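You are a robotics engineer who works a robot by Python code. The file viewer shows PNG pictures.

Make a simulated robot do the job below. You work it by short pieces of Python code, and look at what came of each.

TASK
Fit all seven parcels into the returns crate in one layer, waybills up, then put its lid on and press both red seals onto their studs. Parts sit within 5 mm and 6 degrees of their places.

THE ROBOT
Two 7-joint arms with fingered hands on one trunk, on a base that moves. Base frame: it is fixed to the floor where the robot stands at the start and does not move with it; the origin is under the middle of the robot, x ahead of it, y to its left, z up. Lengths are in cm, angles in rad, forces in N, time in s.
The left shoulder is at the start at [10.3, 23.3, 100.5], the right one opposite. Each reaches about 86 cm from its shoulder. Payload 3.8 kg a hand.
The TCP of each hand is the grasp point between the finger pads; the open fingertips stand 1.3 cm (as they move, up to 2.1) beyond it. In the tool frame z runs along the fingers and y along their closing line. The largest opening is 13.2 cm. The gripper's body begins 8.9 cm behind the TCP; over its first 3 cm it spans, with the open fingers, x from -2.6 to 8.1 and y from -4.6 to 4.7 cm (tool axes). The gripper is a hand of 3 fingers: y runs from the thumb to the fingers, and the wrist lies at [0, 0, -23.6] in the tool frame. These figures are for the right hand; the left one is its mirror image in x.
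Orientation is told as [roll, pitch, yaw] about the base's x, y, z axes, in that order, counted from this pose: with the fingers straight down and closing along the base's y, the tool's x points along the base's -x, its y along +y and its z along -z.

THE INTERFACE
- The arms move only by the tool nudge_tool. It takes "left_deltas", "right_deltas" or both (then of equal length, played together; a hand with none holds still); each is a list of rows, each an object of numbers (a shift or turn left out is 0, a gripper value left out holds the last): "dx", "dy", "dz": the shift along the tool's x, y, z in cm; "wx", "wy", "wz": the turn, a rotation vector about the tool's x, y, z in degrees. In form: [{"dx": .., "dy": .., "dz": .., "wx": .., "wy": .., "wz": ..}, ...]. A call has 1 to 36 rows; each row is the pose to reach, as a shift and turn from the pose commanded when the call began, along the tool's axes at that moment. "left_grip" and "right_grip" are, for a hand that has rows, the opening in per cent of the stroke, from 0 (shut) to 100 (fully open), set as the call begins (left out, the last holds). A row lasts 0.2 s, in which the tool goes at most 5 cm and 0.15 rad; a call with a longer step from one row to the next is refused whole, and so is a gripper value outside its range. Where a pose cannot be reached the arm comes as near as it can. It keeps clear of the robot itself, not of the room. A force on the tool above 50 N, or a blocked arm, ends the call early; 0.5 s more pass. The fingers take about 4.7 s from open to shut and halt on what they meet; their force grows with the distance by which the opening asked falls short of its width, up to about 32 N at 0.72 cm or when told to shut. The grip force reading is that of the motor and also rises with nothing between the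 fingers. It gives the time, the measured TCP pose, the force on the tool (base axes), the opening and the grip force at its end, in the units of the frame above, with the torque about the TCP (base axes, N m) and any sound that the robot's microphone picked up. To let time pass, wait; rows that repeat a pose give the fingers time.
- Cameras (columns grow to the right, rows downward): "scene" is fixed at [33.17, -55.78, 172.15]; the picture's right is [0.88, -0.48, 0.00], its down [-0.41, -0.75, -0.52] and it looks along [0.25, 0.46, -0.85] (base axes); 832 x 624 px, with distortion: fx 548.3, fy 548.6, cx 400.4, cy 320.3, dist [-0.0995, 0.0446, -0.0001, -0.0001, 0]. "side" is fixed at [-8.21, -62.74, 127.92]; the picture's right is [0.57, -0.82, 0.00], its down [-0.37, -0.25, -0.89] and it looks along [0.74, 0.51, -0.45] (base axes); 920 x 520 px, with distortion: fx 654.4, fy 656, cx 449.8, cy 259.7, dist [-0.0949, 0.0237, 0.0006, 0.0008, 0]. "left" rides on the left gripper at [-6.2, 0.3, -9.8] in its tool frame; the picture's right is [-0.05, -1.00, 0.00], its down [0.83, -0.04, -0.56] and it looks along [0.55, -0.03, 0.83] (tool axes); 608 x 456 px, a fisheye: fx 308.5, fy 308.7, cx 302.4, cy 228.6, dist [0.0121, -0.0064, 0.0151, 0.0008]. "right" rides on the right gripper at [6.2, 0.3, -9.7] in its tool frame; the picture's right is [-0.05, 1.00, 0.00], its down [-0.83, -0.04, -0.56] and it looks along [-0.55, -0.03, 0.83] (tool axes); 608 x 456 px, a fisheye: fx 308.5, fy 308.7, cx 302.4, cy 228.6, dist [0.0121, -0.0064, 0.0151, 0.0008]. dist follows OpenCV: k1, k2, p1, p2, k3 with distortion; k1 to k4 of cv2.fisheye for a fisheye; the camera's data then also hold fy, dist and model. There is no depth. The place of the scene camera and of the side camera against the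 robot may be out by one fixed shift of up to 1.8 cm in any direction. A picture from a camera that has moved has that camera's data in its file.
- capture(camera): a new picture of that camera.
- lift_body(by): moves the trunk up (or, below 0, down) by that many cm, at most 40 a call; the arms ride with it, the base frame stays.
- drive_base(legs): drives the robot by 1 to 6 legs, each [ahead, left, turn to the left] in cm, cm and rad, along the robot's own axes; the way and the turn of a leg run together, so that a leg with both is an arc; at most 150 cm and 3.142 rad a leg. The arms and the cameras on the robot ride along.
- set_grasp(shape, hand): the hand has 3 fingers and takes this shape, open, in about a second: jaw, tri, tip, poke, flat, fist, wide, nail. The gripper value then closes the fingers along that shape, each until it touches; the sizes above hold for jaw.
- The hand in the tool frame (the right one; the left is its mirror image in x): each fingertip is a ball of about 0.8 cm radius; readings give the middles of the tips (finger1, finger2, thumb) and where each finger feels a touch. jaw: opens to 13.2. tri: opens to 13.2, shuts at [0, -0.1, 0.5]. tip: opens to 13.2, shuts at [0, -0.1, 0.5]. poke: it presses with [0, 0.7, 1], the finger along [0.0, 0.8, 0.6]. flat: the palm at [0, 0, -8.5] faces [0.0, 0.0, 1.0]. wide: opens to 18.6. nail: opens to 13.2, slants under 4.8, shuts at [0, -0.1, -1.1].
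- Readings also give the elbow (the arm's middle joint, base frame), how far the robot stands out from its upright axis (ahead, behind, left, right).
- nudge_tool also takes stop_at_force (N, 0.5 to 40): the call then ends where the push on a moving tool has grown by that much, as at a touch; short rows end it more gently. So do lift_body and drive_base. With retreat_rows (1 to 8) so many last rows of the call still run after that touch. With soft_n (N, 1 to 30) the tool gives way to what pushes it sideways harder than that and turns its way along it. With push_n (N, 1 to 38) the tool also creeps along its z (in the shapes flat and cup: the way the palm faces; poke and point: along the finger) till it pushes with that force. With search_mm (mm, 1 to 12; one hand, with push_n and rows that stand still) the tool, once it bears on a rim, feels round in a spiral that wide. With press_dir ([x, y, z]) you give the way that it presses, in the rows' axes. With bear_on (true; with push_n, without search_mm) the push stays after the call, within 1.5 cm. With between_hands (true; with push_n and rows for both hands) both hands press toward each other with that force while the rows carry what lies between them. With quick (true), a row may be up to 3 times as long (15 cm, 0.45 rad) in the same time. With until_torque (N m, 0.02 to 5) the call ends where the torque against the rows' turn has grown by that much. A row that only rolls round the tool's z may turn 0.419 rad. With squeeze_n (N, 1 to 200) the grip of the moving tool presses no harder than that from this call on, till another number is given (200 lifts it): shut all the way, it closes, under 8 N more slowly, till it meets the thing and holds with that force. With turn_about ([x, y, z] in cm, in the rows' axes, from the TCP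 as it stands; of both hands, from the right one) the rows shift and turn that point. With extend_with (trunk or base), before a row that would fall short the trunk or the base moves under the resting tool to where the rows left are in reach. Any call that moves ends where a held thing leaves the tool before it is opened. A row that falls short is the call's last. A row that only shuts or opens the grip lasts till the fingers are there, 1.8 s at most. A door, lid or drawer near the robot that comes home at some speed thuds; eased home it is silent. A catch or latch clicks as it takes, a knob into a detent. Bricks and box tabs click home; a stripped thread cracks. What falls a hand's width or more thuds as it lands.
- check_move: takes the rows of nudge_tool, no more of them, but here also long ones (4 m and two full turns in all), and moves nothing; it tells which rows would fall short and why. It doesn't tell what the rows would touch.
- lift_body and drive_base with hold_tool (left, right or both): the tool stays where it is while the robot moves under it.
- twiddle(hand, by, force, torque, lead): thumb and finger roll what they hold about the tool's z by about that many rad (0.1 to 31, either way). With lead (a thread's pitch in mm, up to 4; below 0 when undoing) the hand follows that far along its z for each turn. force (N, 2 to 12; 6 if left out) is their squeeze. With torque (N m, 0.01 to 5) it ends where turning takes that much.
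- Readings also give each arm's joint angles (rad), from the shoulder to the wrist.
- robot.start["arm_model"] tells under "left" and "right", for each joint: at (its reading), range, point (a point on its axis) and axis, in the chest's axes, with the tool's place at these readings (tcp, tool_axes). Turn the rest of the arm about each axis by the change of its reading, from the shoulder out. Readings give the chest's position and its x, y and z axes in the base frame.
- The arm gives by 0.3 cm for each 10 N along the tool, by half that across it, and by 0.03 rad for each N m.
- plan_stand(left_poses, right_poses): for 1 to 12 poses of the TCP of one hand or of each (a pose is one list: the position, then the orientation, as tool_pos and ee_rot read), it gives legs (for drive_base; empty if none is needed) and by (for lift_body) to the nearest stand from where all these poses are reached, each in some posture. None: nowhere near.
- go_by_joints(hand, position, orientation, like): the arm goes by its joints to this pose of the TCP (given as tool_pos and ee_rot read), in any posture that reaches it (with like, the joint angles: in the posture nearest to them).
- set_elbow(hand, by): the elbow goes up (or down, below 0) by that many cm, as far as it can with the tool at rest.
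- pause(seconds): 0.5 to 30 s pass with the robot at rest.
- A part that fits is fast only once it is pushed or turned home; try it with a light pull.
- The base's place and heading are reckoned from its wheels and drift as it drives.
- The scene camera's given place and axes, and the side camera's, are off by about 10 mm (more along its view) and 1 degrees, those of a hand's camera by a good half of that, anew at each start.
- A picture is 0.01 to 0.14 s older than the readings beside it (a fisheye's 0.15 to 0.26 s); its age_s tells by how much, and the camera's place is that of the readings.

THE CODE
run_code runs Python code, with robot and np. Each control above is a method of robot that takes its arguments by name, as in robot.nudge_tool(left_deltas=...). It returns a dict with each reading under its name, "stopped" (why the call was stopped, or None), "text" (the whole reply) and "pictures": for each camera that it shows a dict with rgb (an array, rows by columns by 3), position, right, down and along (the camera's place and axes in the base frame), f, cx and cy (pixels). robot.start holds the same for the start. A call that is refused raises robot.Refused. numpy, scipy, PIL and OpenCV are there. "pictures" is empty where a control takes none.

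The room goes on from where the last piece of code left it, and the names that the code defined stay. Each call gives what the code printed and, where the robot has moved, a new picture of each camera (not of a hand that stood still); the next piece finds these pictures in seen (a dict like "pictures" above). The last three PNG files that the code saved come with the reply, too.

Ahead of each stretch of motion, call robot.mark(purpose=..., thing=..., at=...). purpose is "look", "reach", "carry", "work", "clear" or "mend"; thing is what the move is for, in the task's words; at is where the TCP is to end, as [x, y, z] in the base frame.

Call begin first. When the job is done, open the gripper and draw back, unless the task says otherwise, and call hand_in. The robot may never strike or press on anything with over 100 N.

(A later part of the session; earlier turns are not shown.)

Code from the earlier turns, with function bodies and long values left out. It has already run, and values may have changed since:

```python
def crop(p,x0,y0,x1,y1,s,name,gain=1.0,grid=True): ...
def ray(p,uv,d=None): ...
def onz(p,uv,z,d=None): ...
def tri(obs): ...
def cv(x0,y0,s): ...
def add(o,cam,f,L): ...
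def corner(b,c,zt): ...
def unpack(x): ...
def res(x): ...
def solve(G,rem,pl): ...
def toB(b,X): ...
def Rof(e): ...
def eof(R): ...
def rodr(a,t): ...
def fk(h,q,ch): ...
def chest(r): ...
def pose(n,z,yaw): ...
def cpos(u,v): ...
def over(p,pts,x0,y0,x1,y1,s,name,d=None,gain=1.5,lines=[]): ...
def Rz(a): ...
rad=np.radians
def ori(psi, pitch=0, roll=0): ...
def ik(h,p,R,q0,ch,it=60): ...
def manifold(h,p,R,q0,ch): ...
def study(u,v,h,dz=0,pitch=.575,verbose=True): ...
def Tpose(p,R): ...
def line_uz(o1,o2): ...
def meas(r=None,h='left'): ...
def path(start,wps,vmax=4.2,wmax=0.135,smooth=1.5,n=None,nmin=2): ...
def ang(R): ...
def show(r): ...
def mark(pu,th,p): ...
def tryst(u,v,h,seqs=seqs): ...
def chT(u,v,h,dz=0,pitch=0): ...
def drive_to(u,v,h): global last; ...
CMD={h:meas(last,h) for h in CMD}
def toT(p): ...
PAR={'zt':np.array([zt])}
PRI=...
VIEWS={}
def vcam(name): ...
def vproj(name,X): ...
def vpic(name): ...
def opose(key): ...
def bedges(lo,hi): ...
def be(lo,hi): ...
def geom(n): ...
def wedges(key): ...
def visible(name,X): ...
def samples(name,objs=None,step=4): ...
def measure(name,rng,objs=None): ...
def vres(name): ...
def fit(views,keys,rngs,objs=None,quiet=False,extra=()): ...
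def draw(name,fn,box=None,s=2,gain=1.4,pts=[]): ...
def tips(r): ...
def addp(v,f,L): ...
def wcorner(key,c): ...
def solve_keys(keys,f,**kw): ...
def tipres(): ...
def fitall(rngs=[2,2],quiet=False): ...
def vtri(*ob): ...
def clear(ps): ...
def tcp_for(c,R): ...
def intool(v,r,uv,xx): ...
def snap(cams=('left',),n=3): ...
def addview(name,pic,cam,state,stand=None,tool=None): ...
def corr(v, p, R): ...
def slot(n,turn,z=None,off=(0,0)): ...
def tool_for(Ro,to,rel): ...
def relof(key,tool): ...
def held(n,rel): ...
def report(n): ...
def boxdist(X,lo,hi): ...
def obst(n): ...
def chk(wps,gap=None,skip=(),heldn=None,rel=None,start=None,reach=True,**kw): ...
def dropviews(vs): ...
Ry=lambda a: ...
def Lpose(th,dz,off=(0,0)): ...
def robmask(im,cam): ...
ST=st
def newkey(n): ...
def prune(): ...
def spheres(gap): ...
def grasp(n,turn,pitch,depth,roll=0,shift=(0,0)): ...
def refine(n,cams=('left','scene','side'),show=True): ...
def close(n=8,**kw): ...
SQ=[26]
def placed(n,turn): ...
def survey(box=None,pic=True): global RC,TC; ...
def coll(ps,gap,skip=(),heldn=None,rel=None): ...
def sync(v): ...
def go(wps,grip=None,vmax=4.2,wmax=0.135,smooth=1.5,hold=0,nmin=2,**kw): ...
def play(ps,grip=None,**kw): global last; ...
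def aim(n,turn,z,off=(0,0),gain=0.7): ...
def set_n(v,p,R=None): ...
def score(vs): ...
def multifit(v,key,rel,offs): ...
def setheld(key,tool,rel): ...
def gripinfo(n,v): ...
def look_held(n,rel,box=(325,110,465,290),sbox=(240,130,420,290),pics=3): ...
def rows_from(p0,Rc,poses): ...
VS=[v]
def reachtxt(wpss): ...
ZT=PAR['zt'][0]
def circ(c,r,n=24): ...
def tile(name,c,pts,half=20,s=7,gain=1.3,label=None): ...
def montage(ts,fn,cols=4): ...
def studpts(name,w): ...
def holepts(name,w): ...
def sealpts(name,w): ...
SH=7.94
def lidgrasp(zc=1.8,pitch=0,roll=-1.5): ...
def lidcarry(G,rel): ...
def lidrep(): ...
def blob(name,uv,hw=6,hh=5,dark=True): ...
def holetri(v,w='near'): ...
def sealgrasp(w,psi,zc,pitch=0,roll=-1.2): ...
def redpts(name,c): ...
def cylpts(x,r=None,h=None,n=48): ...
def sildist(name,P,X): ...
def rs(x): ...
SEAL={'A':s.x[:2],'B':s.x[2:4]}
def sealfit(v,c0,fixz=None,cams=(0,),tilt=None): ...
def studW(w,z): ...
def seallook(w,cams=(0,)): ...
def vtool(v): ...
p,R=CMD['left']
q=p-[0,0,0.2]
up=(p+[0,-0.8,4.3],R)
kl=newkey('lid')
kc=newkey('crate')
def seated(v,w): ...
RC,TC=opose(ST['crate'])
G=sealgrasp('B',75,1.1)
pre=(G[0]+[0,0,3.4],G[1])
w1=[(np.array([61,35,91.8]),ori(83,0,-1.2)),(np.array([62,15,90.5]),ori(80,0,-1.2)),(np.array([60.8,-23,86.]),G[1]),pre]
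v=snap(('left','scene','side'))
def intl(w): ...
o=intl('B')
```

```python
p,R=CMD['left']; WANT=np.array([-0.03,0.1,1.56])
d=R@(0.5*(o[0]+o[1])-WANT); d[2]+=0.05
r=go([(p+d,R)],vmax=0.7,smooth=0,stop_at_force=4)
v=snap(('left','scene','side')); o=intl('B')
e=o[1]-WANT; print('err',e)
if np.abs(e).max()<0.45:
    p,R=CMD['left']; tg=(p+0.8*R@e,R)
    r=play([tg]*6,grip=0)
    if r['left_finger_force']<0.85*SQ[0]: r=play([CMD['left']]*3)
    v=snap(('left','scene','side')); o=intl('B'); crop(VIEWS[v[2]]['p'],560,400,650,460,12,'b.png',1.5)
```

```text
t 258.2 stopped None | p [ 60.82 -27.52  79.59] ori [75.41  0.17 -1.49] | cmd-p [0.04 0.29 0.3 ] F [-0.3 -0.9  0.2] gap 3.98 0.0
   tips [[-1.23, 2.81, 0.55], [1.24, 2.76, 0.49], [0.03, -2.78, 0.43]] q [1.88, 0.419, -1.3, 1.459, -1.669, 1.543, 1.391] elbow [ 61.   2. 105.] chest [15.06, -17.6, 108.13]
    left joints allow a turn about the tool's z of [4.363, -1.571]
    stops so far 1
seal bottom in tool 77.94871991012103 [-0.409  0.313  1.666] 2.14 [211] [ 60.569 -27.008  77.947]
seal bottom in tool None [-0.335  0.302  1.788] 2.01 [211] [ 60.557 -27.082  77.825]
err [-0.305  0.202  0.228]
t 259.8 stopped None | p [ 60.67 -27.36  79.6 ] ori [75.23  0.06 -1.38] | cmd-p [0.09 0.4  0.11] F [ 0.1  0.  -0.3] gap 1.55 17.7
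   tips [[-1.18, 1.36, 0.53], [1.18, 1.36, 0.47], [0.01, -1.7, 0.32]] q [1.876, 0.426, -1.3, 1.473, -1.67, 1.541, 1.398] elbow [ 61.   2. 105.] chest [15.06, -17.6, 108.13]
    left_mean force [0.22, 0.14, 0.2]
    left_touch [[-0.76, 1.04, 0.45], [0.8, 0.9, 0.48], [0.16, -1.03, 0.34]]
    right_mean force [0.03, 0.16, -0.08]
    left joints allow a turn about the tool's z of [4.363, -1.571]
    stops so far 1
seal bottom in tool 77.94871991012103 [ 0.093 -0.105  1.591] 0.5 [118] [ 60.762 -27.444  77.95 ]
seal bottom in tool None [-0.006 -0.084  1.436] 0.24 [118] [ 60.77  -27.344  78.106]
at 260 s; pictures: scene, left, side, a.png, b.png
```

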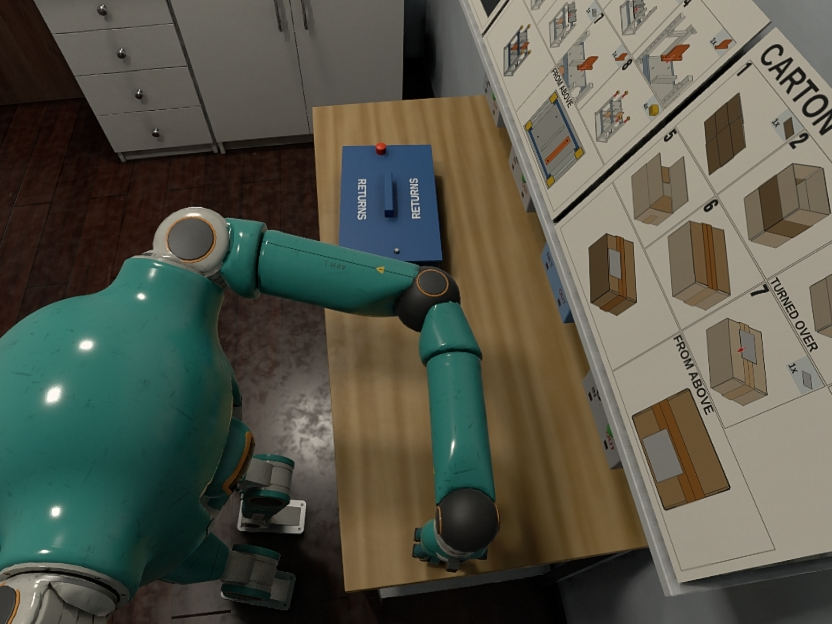

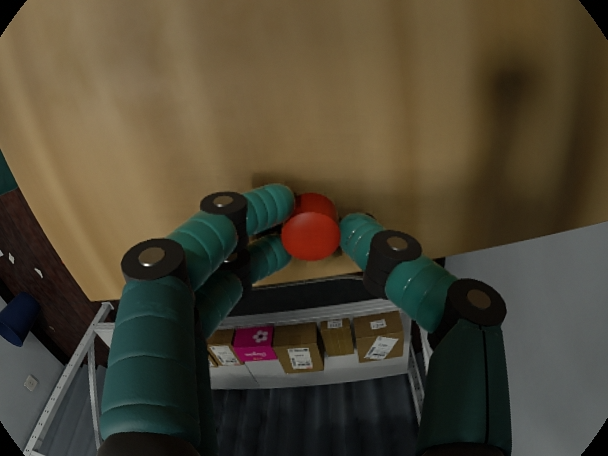

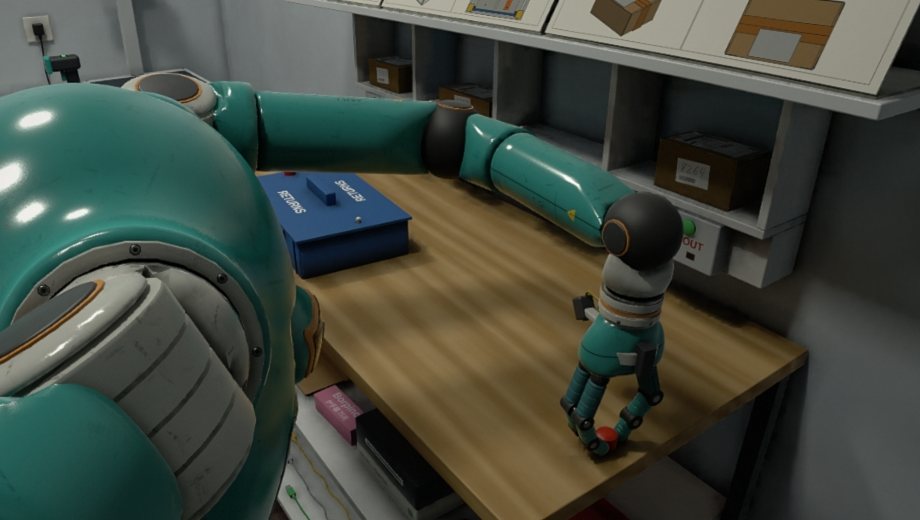

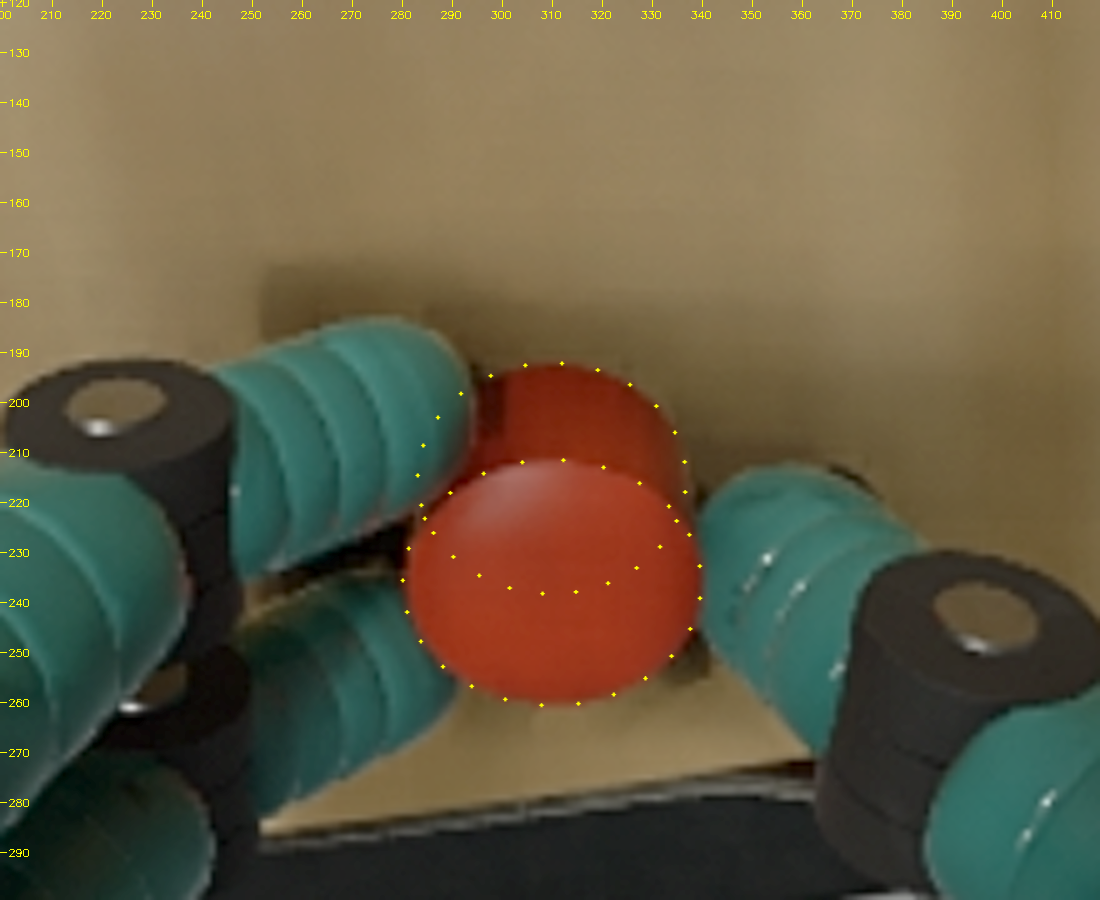

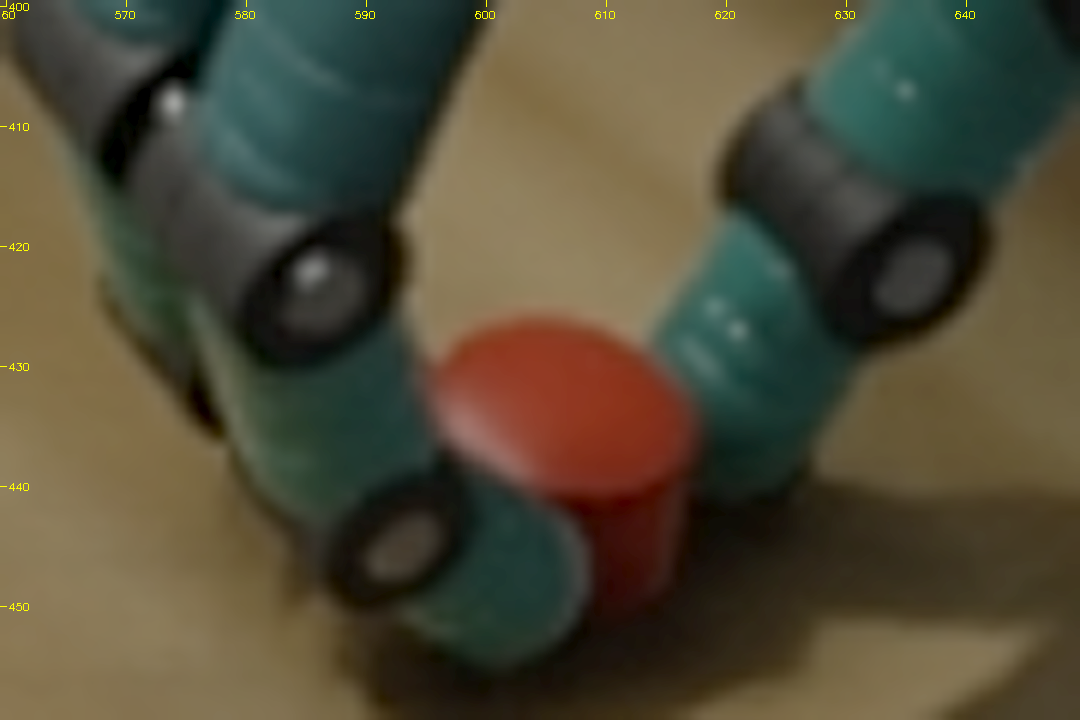

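```python
SREL=np.array([0.03,-0.09,1.5])
p,R=CMD['left']; R2=Rz(rad(8))@R
H=(studW('near',SH+2.9)-R2@SREL,R2)
wps=[(p+[0,0.5,3],R),(np.array([61.5,-5,87.5]),R),(H[0]+[0.5,-6,1.4],R2),(H[0]+[0,-0.5,1.1],R2),H]
chk(wps,gap=1.6,vmax=3.2,smooth=2.5)
mark('carry','red seal',studW('near',7.1)-R2@SREL)
r=go(wps,vmax=3.2,smooth=2.5)
v,x0=seallook('near')
```

```text
21 {'hand-table': (0.55, 0), 'hand-crate': (2.85, 59)} every row is in reach
t 264.4 stopped None | p [59.38 26.76 90.07] ori [82.91 -0.17 -1.2 ] | cmd-p [0.22 0.12 0.22] F [-0.2 -0.4  0.1] gap 1.57 18.0
   tips [[-1.2, 1.29, 0.49], [1.22, 1.33, 0.54], [0.01, -1.61, 0.33]] q [1.531, 2.171, -1.208, 2.171, -1.25, 1.325, 0.482] elbow [ 34.  41. 121.] chest [15.26, -17.5, 108.38]
    left_touch [[-0.75, 1.05, 0.53], [0.84, 0.92, 0.48], [0.13, -0.94, 0.28]]
    left joints allow a turn about the tool's z of [3.491, -2.443]
    stops so far 1
{'l83': (49, 0.11), 'scene83': (145, 0.17), 'side83': (164, 0.18)}
vis-cmd [-0.254 -0.305  0.012] vis-meas [-0.032 -0.185  0.232] [82.964 -0.083 -1.263]
by SREL [-0.23 -0.32 10.85]
hand zfix [-0.31 -0.43 10.85] [ 0. -0.] 0.4 [102] in tool [ 0.14 -0.01  1.5 ]
hand free [-0.32 -0.34 10.98] [-0. -0.] 0.21 [102] in tool [0.05 0.01 1.37]
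hand tilt [-0.29 -0.42 10.85] [ 1.6 -2. ] 0.36 [102] in tool [ 0.12 -0.03  1.5 ]
fixed [-0.41 -0.14 10.68] [-0.  0.] 0.56 [23, 29] in tool [-0.15  0.09  1.68]
all [-0.32 -0.37 10.94] [-0. -0.] 0.48 [102, 23, 29] in tool [0.08 0.   1.41]
at 264 s; pictures: scene, left, side, a.png, b.png
```

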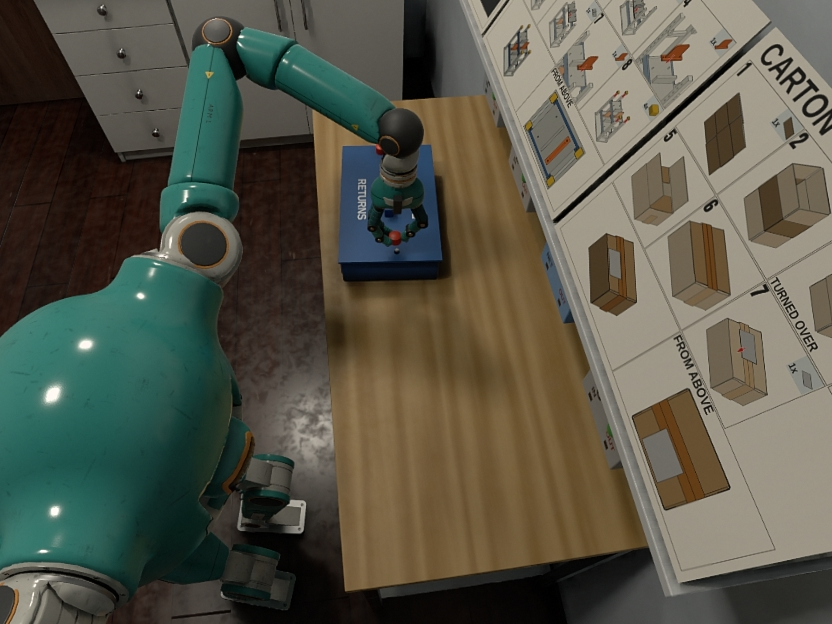

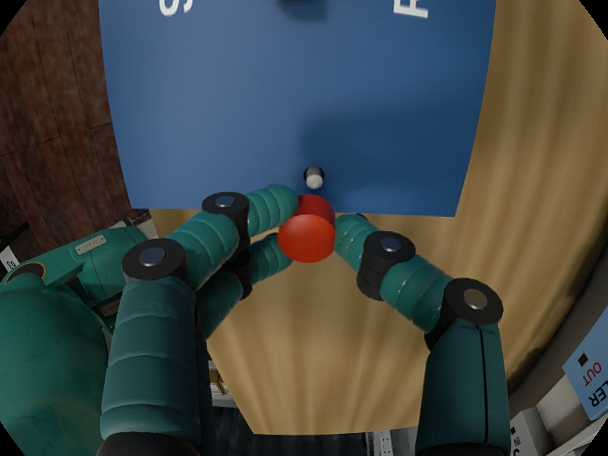

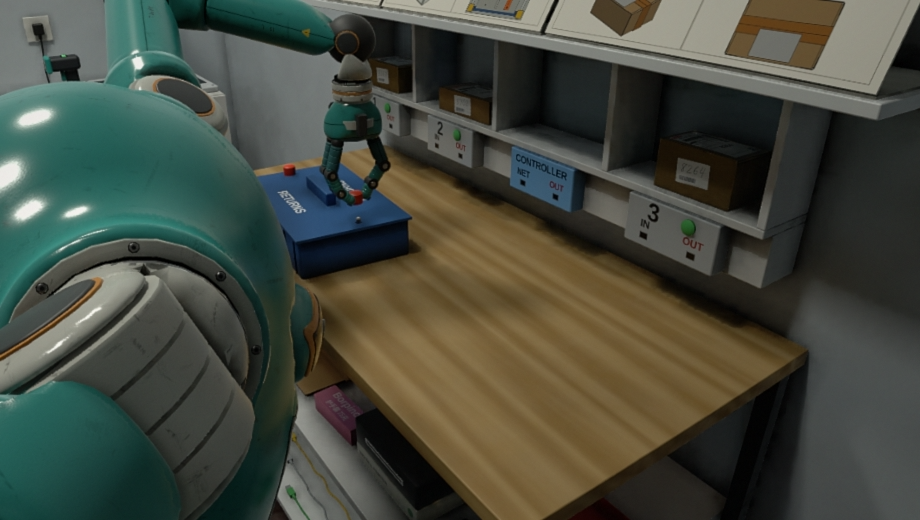

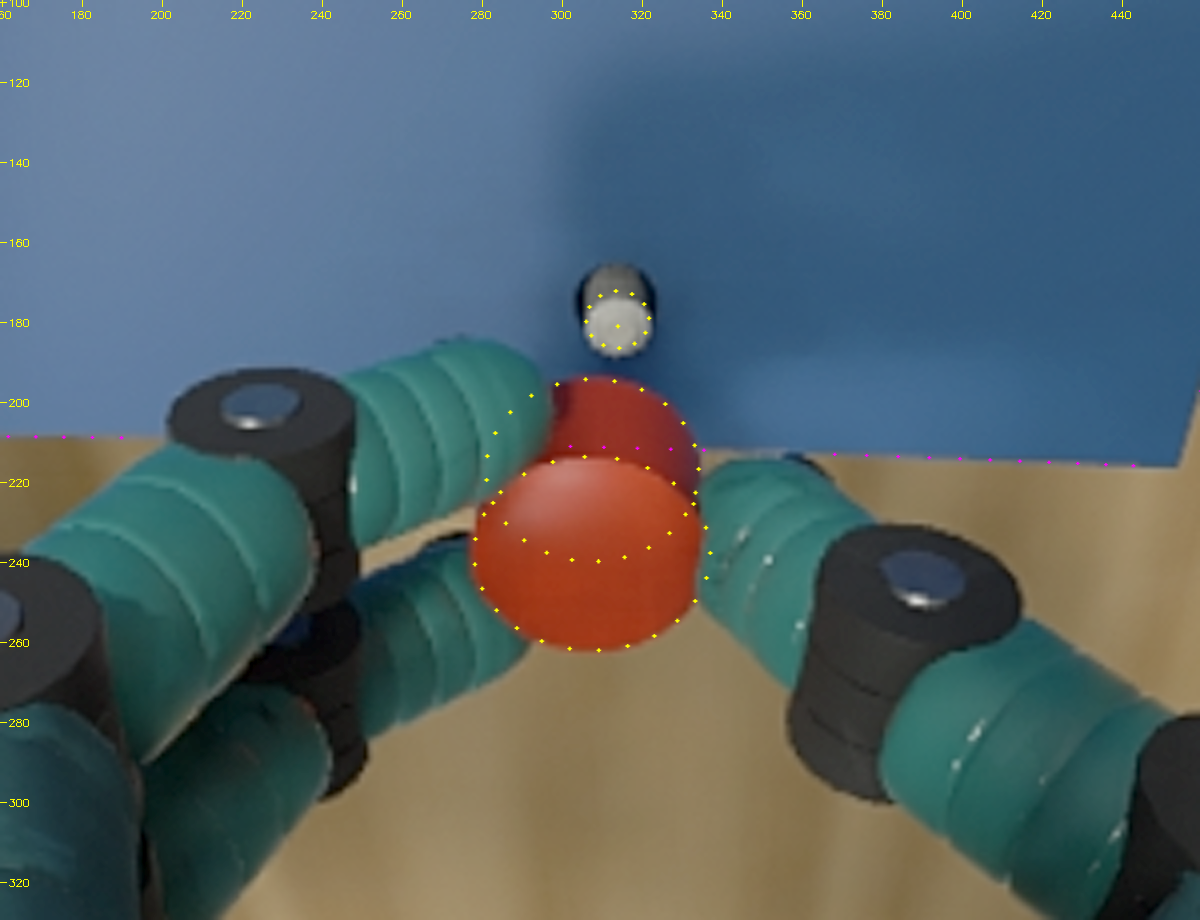

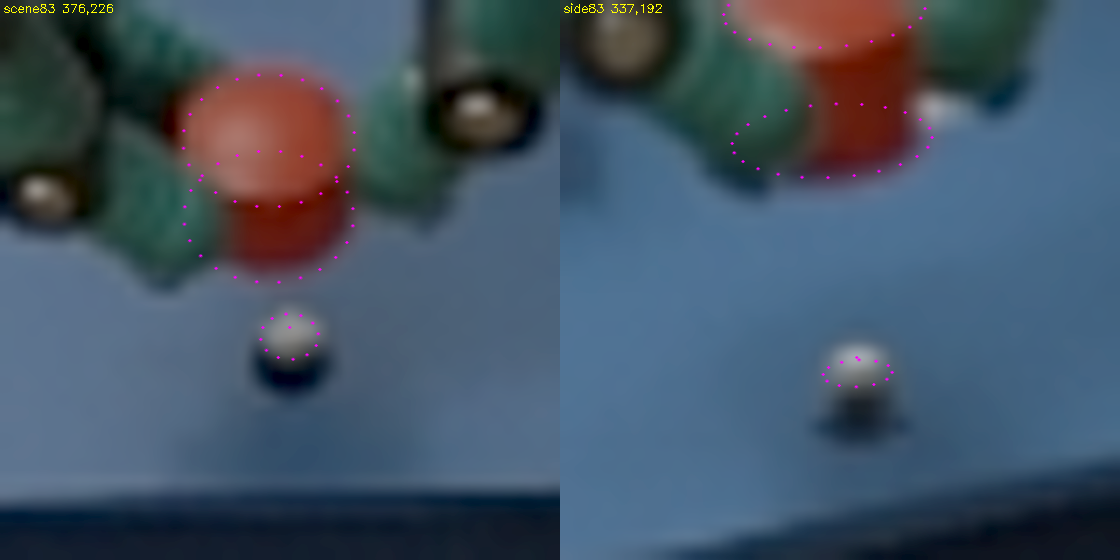

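```python
p,R=CMD['left']; SREL=np.array([0.08,0.0,1.43])
r=go([(p+RC@[0.33,0.27,-1.2],R),(p+RC@[0.33,0.27,-2.4],R)],vmax=.5,smooth=0,stop_at_force=4)
v,x0=seallook('near')
```

```text
t 266.2 stopped None | p [59.87 26.74 87.82] ori [82.91 -0.23 -1.2 ] | cmd-p [0.08 0.38 0.07] F [0.  0.4 0.5] gap 1.57 17.4
   tips [[-1.2, 1.29, 0.49], [1.22, 1.33, 0.54], [0.01, -1.61, 0.33]] q [1.492, 2.138, -1.239, 2.164, -1.293, 1.264, 0.492] elbow [ 36.  41. 120.] chest [15.25, -17.5, 108.38]
    left_touch [[-0.67, 1.01, 0.53], [0.73, 0.87, 0.53], [0.04, -1.05, 0.28]]
    left joints allow a turn about the tool's z of [3.491, -2.443]
    stops so far 1
{'l84': (37, 0.09), 'scene84': (145, 0.16), 'side84': (171, 0.17)}
vis-cmd [-0.117 -0.29  -0.016] vis-meas [-0.033  0.091  0.054] [82.941 -0.255 -1.272]
by SREL [ 0.15 -0.07  8.5 ]
hand zfix [ 0.13 -0.08  8.5 ] [ 0. -0.] 0.32 [100] in tool [0.09 0.02 1.43]
hand free [ 0.12 -0.03  8.57] [0. 0.] 0.22 [100] in tool [0.04 0.03 1.36]
hand tilt [ 0.13 -0.06  8.5 ] [ 1.6 -0.4] 0.31 [100] in tool [0.07 0.02 1.43]
fixed [ 0.1  -0.01  8.33] [-0.  0.] 0.51 [26, 29] in tool [0.03 0.04 1.59]
all [ 0.13 -0.09  8.47] [ 0. -0.] 0.47 [100, 26, 29] in tool [0.1  0.02 1.45]
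at 266 s; pictures: scene, left, side, a.png, b.png
```

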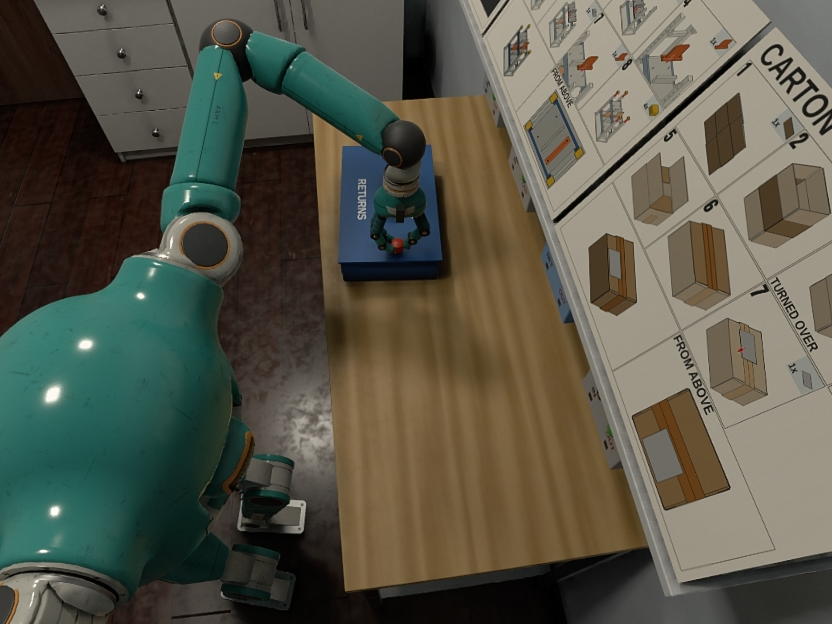

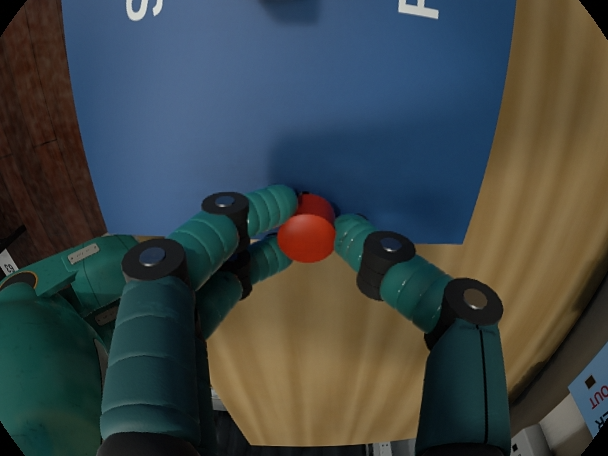

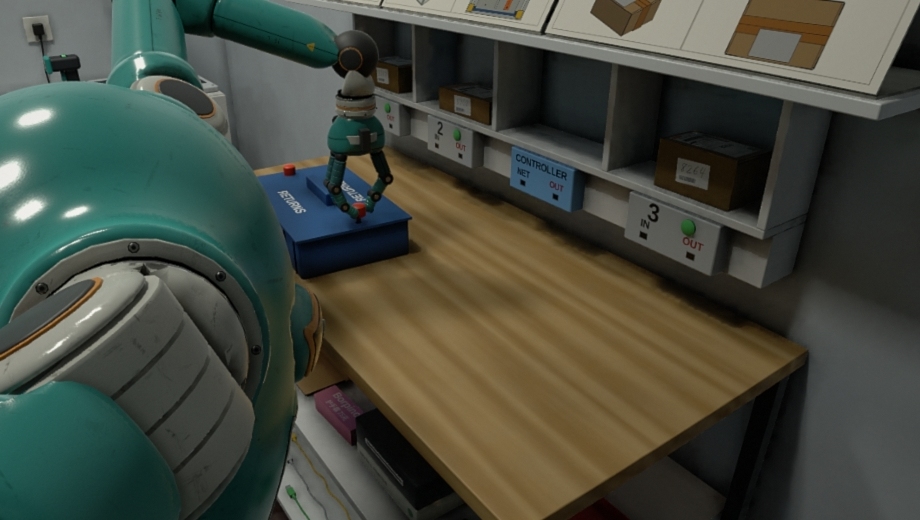

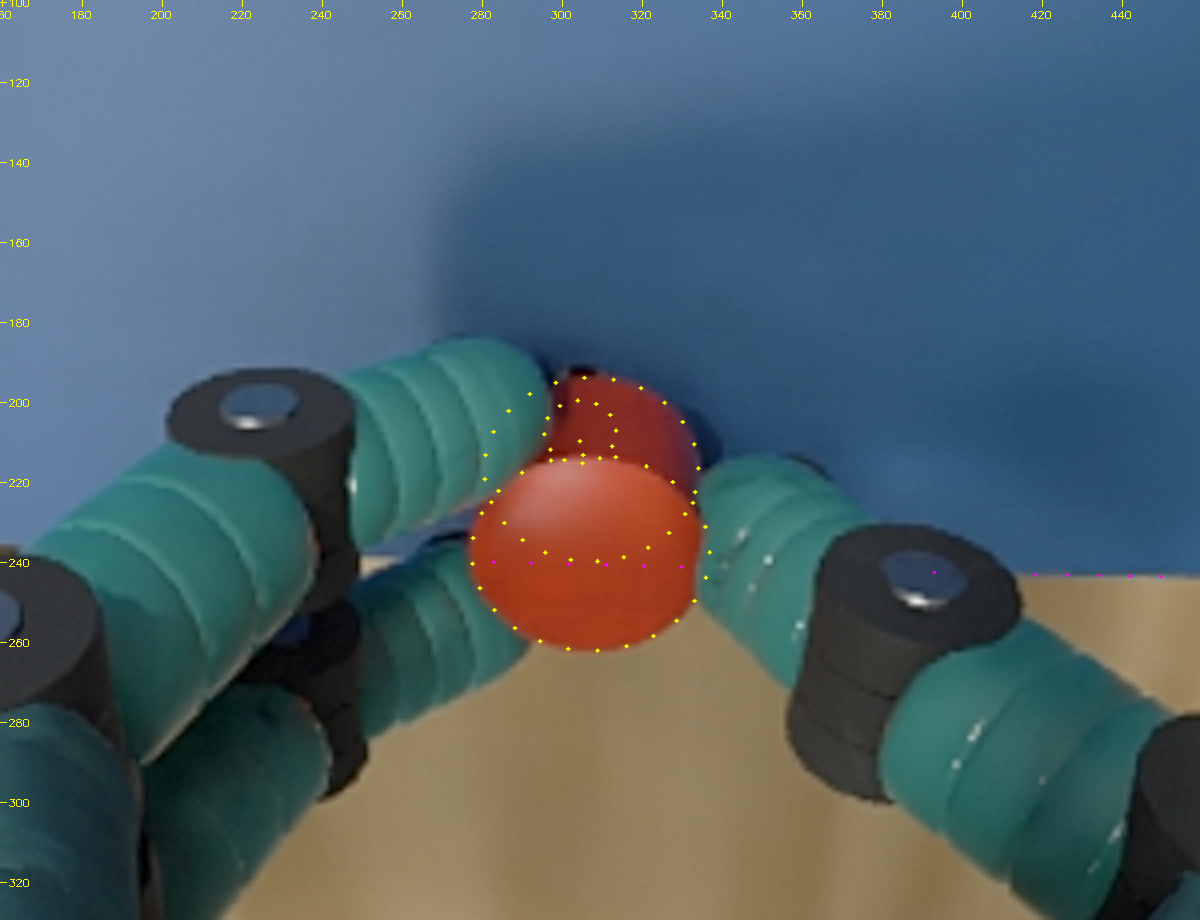

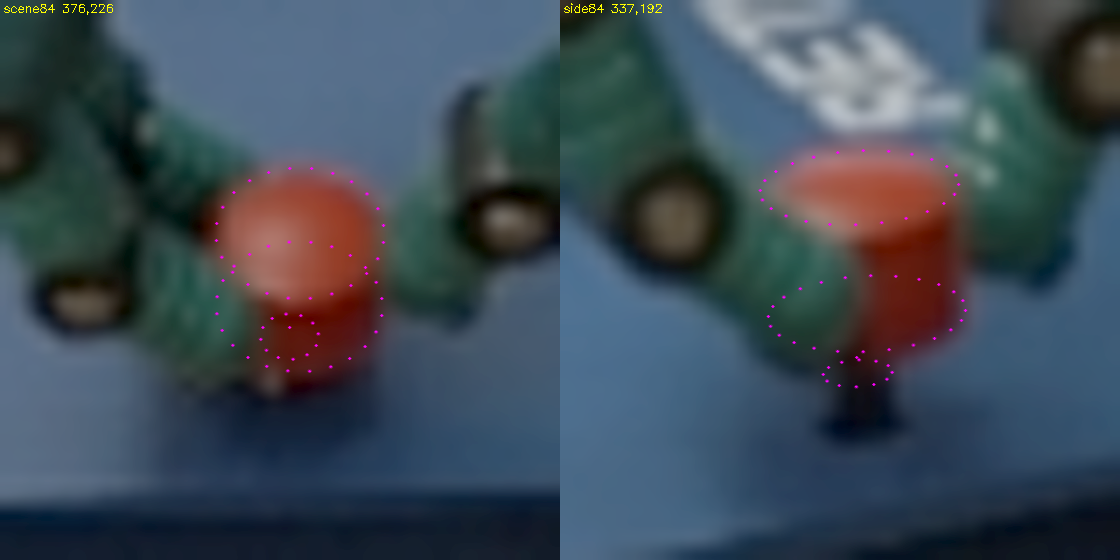

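```python
p,R=CMD['left']
r=go([(p+RC@[-0.13,0,-0.3],R),(p+RC@[-0.13,0,-1.7],R)],vmax=.17,smooth=0,stop_at_force=6)
v,x0=seallook('near')
```

```text
t 269.2 stopped stopped in row 13 (left hand): the force on the tool changed by as much as was asked; the commanded pose now lies on the row's line, as far along as the tool got | p [59.81 26.83 86.54] ori [82.91 -0.23 -1.2 ] | cmd-p [0.08 0.38 0.07] F [-0.1  0.1  2.3] gap 1.63 18.1
   tips [[-1.2, 1.29, 0.49], [1.22, 1.33, 0.54], [0.01, -1.61, 0.33]] q [1.468, 2.129, -1.257, 2.169, -1.314, 1.225, 0.497] elbow [ 36.  41. 120.] chest [15.24, -17.51, 108.37]
    left_touch [[-0.66, 0.98, 0.33], [0.85, 1.0, 0.3], [0.13, -0.96, 0.37]]
    left joints allow a turn about the tool's z of [3.491, -2.443]
    heard snap
    stops so far 1
    stopped in row 13 (left hand) the force on the tool changed by as much as was asked; the commanded pose now lies on the row's line, as far along as the tool got
{'l85': (36, 0.13), 'scene85': (146, 0.16), 'side85': (166, 0.19)}
vis-cmd [-0.166 -0.35  -0.07 ] vis-meas [-0.082  0.032 -0.   ] [82.956 -0.258 -1.241]
by SREL [ 0.03 -0.05  7.16]
hand zfix [-0.02 -0.09  7.16] [0. 0.] 0.42 [99] in tool [0.12 0.05 1.43]
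hand free [-0.03 -0.03  7.26] [0. 0.] 0.3 [99] in tool [0.06 0.06 1.34]
hand tilt [-0.03 -0.06  7.16] [2.7 0.1] 0.41 [99] in tool [0.09 0.06 1.43]
fixed [-0.12 -0.01  7.15] [-0.  0.] 0.51 [21, 27] in tool [0.04 0.15 1.45]
all [-0.03 -0.05  7.22] [-0.  0.] 0.45 [99, 21, 27] in tool [0.08 0.06 1.37]
at 269 s; pictures: scene, left, side, a.png, b.png
```

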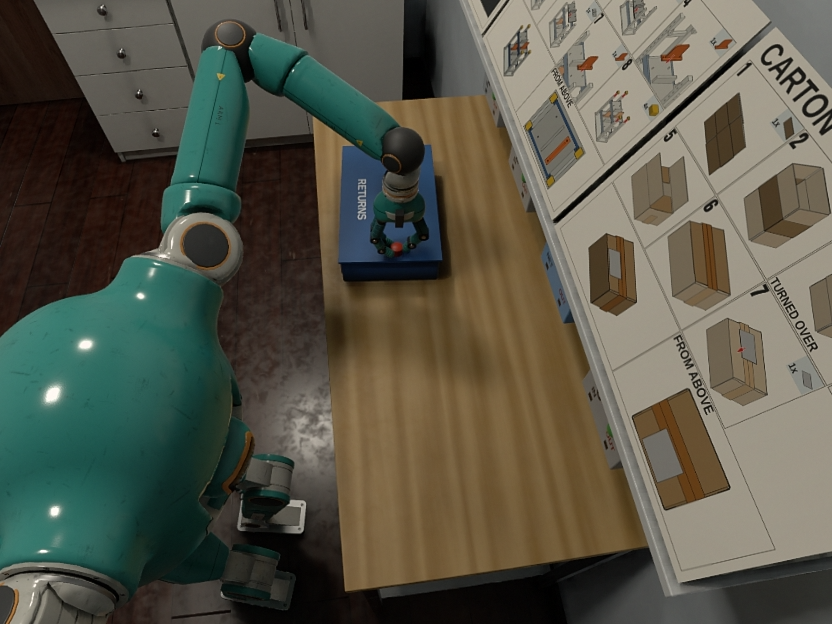

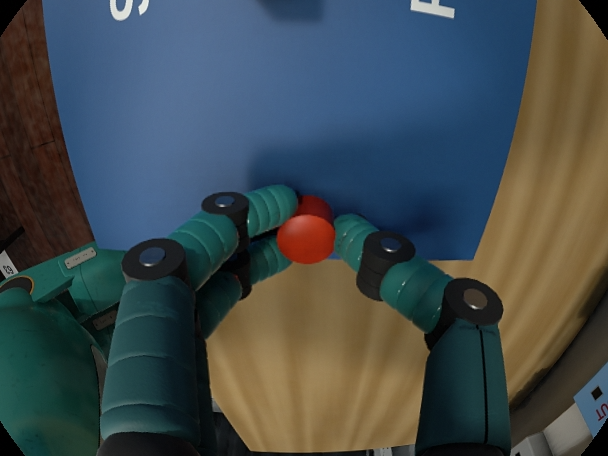

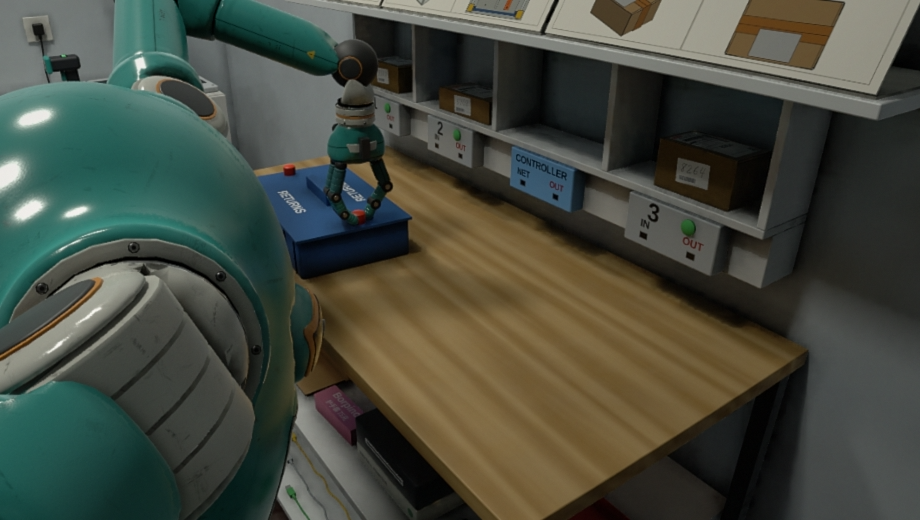

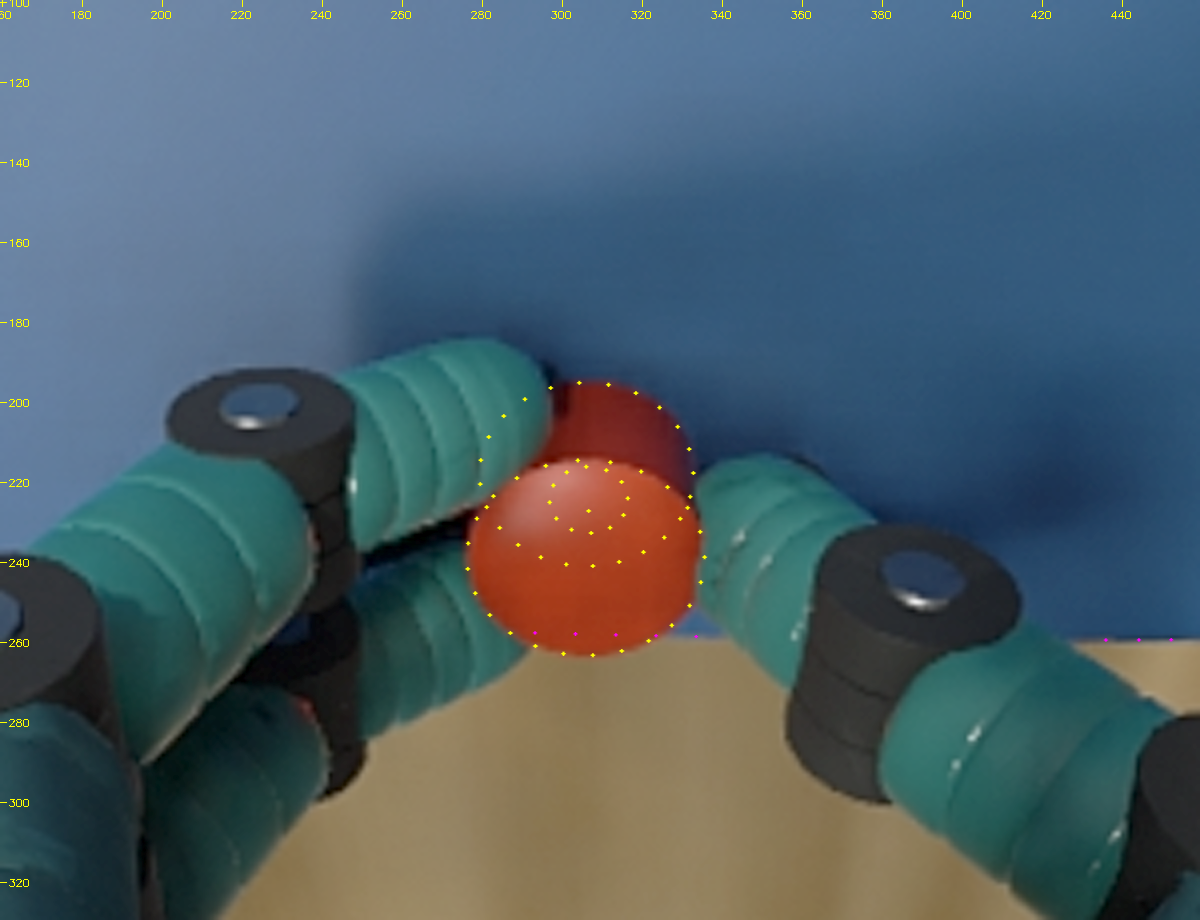

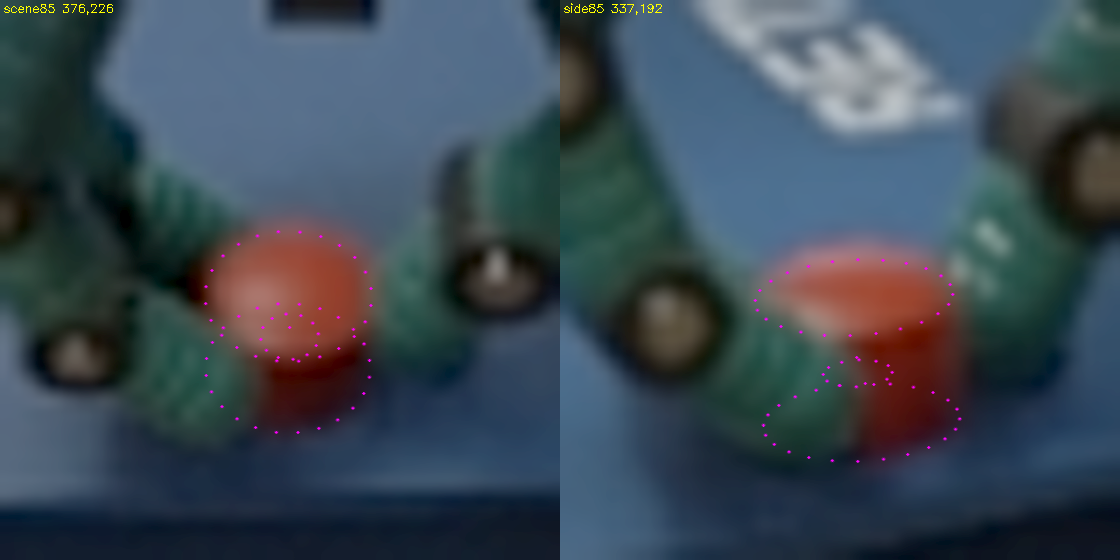

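```python
mark('work','red seal',CMD['left'][0]); z0=meas()[0][2]
r=play([CMD['left']]*8,push_n=15,soft_n=2)
print('sank',z0-meas()[0][2]); F0=r['left_ft_force'][2]
CMD['left']=(meas()[0]-[0,0,0.6],CMD['left'][1]); p,R=CMD['left']
r=go([(p+[0,0,0.85],R)],vmax=.15,smooth=0,hold=2,stop_at_force=min(25,F0+6))
F1=r.get('left_mean force',r['left_ft_force'])[2]
if not r['stopped'] and F1>-2.5:
    dz=min(0.55,(F1+4)*0.85/(F0-F1)); p,R=CMD['left']
    r=go([(p+[0,0,dz],R)],vmax=.15,smooth=0,hold=2,stop_at_force=max(4,F1+6))
v,x0=seallook('near')
```

```text
t 271.0 stopped None | p [59.88 26.9  86.43] ori [82.97 -0.23 -0.86] | cmd-p [0.01 0.31 0.18] F [ 0.2 -0.7 13.7] gap 1.65 17.8
   tips [[-1.2, 1.29, 0.49], [1.17, 1.24, 0.47], [0.01, -1.61, 0.33]] q [1.461, 2.133, -1.258, 2.171, -1.319, 1.211, 0.497] elbow [ 36.  41. 120.] chest [15.08, -17.64, 108.23]
    left_mean force [0.22, -1.05, 12.23]
    left_touch [[-0.81, 1.0, 0.5], [0.85, 1.01, 0.26], [0.12, -1.1, 0.38]]
    right_mean force [0.11, 0.04, -0.12]
    left joints allow a turn about the tool's z of [3.491, -2.443]
    stops so far 1
sank 0.10999999999999943
t 273.2 stopped None | p [59.71 26.88 86.59] ori [82.85 -0.17 -1.09] | cmd-p [0.17 0.02 0.09] F [ 1.3 -2.  -0.6] gap 1.57 18.2
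   tips [[-1.2, 1.29, 0.49], [1.17, 1.24, 0.47], [0.01, -1.61, 0.33]] q [1.461, 2.136, -1.253, 2.171, -1.311, 1.218, 0.494] elbow [ 36.  41. 120.] chest [15.08, -17.63, 108.34]
    left_mean force [0.92, -2.62, -2.11]
    left_touch [[-0.72, 0.88, 0.45], [0.76, 0.9, 0.44], [0.09, -0.93, 0.32]]
    right_mean force [0.11, -0.47, 0.09]
    left joints allow a turn about the tool's z of [3.491, -2.443]
    stops so far 1
t 274.4 stopped None | p [59.72 26.88 86.59] ori [82.85 -0.17 -1.2 ] | cmd-p [0.16 0.02 0.19] F [ 1.  -1.7 -2.4] gap 1.56 18.1
   tips [[-1.2, 1.29, 0.49], [1.17, 1.24, 0.47], [0.01, -1.61, 0.33]] q [1.461, 2.133, -1.251, 2.169, -1.311, 1.222, 0.494] elbow [ 36.  41. 120.] chest [15.07, -17.62, 108.34]
    left_mean force [-1.14, -2.68, -2.27]
    left_touch [[-0.71, 0.93, 0.42], [0.85, 0.87, 0.44], [0.14, -0.93, 0.34]]
    right_mean force [0.18, -0.27, 0.4]
    left joints allow a turn about the tool's z of [3.491, -2.443]
    stops so far 1
{'l86': (36, 0.08), 'scene86': (148, 0.17), 'side86': (165, 0.19)}
vis-cmd [-0.135  0.026 -0.224] vis-meas [ 0.029  0.047 -0.032] [82.875 -0.16  -1.242]
by SREL [0.05 0.02 7.18]
hand zfix [-0.01 -0.06  7.18] [0. 0.] 0.58 [99] in tool [0.16 0.05 1.43]
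hand free [-0.02  0.02  7.29] [0. 0.] 0.49 [99] in tool [0.08 0.07 1.32]
hand tilt [-0.02 -0.03  7.18] [2.6 0.2] 0.57 [99] in tool [0.13 0.07 1.43]
fixed [-0.07  0.02  7.14] [-0.  0.] 0.63 [23, 30] in tool [0.09 0.11 1.47]
all [-0.01 -0.02  7.23] [-0.  0.] 0.6 [99, 23, 30] in tool [0.12 0.06 1.38]
at 274 s; pictures: scene, side, a.png, b.png
```

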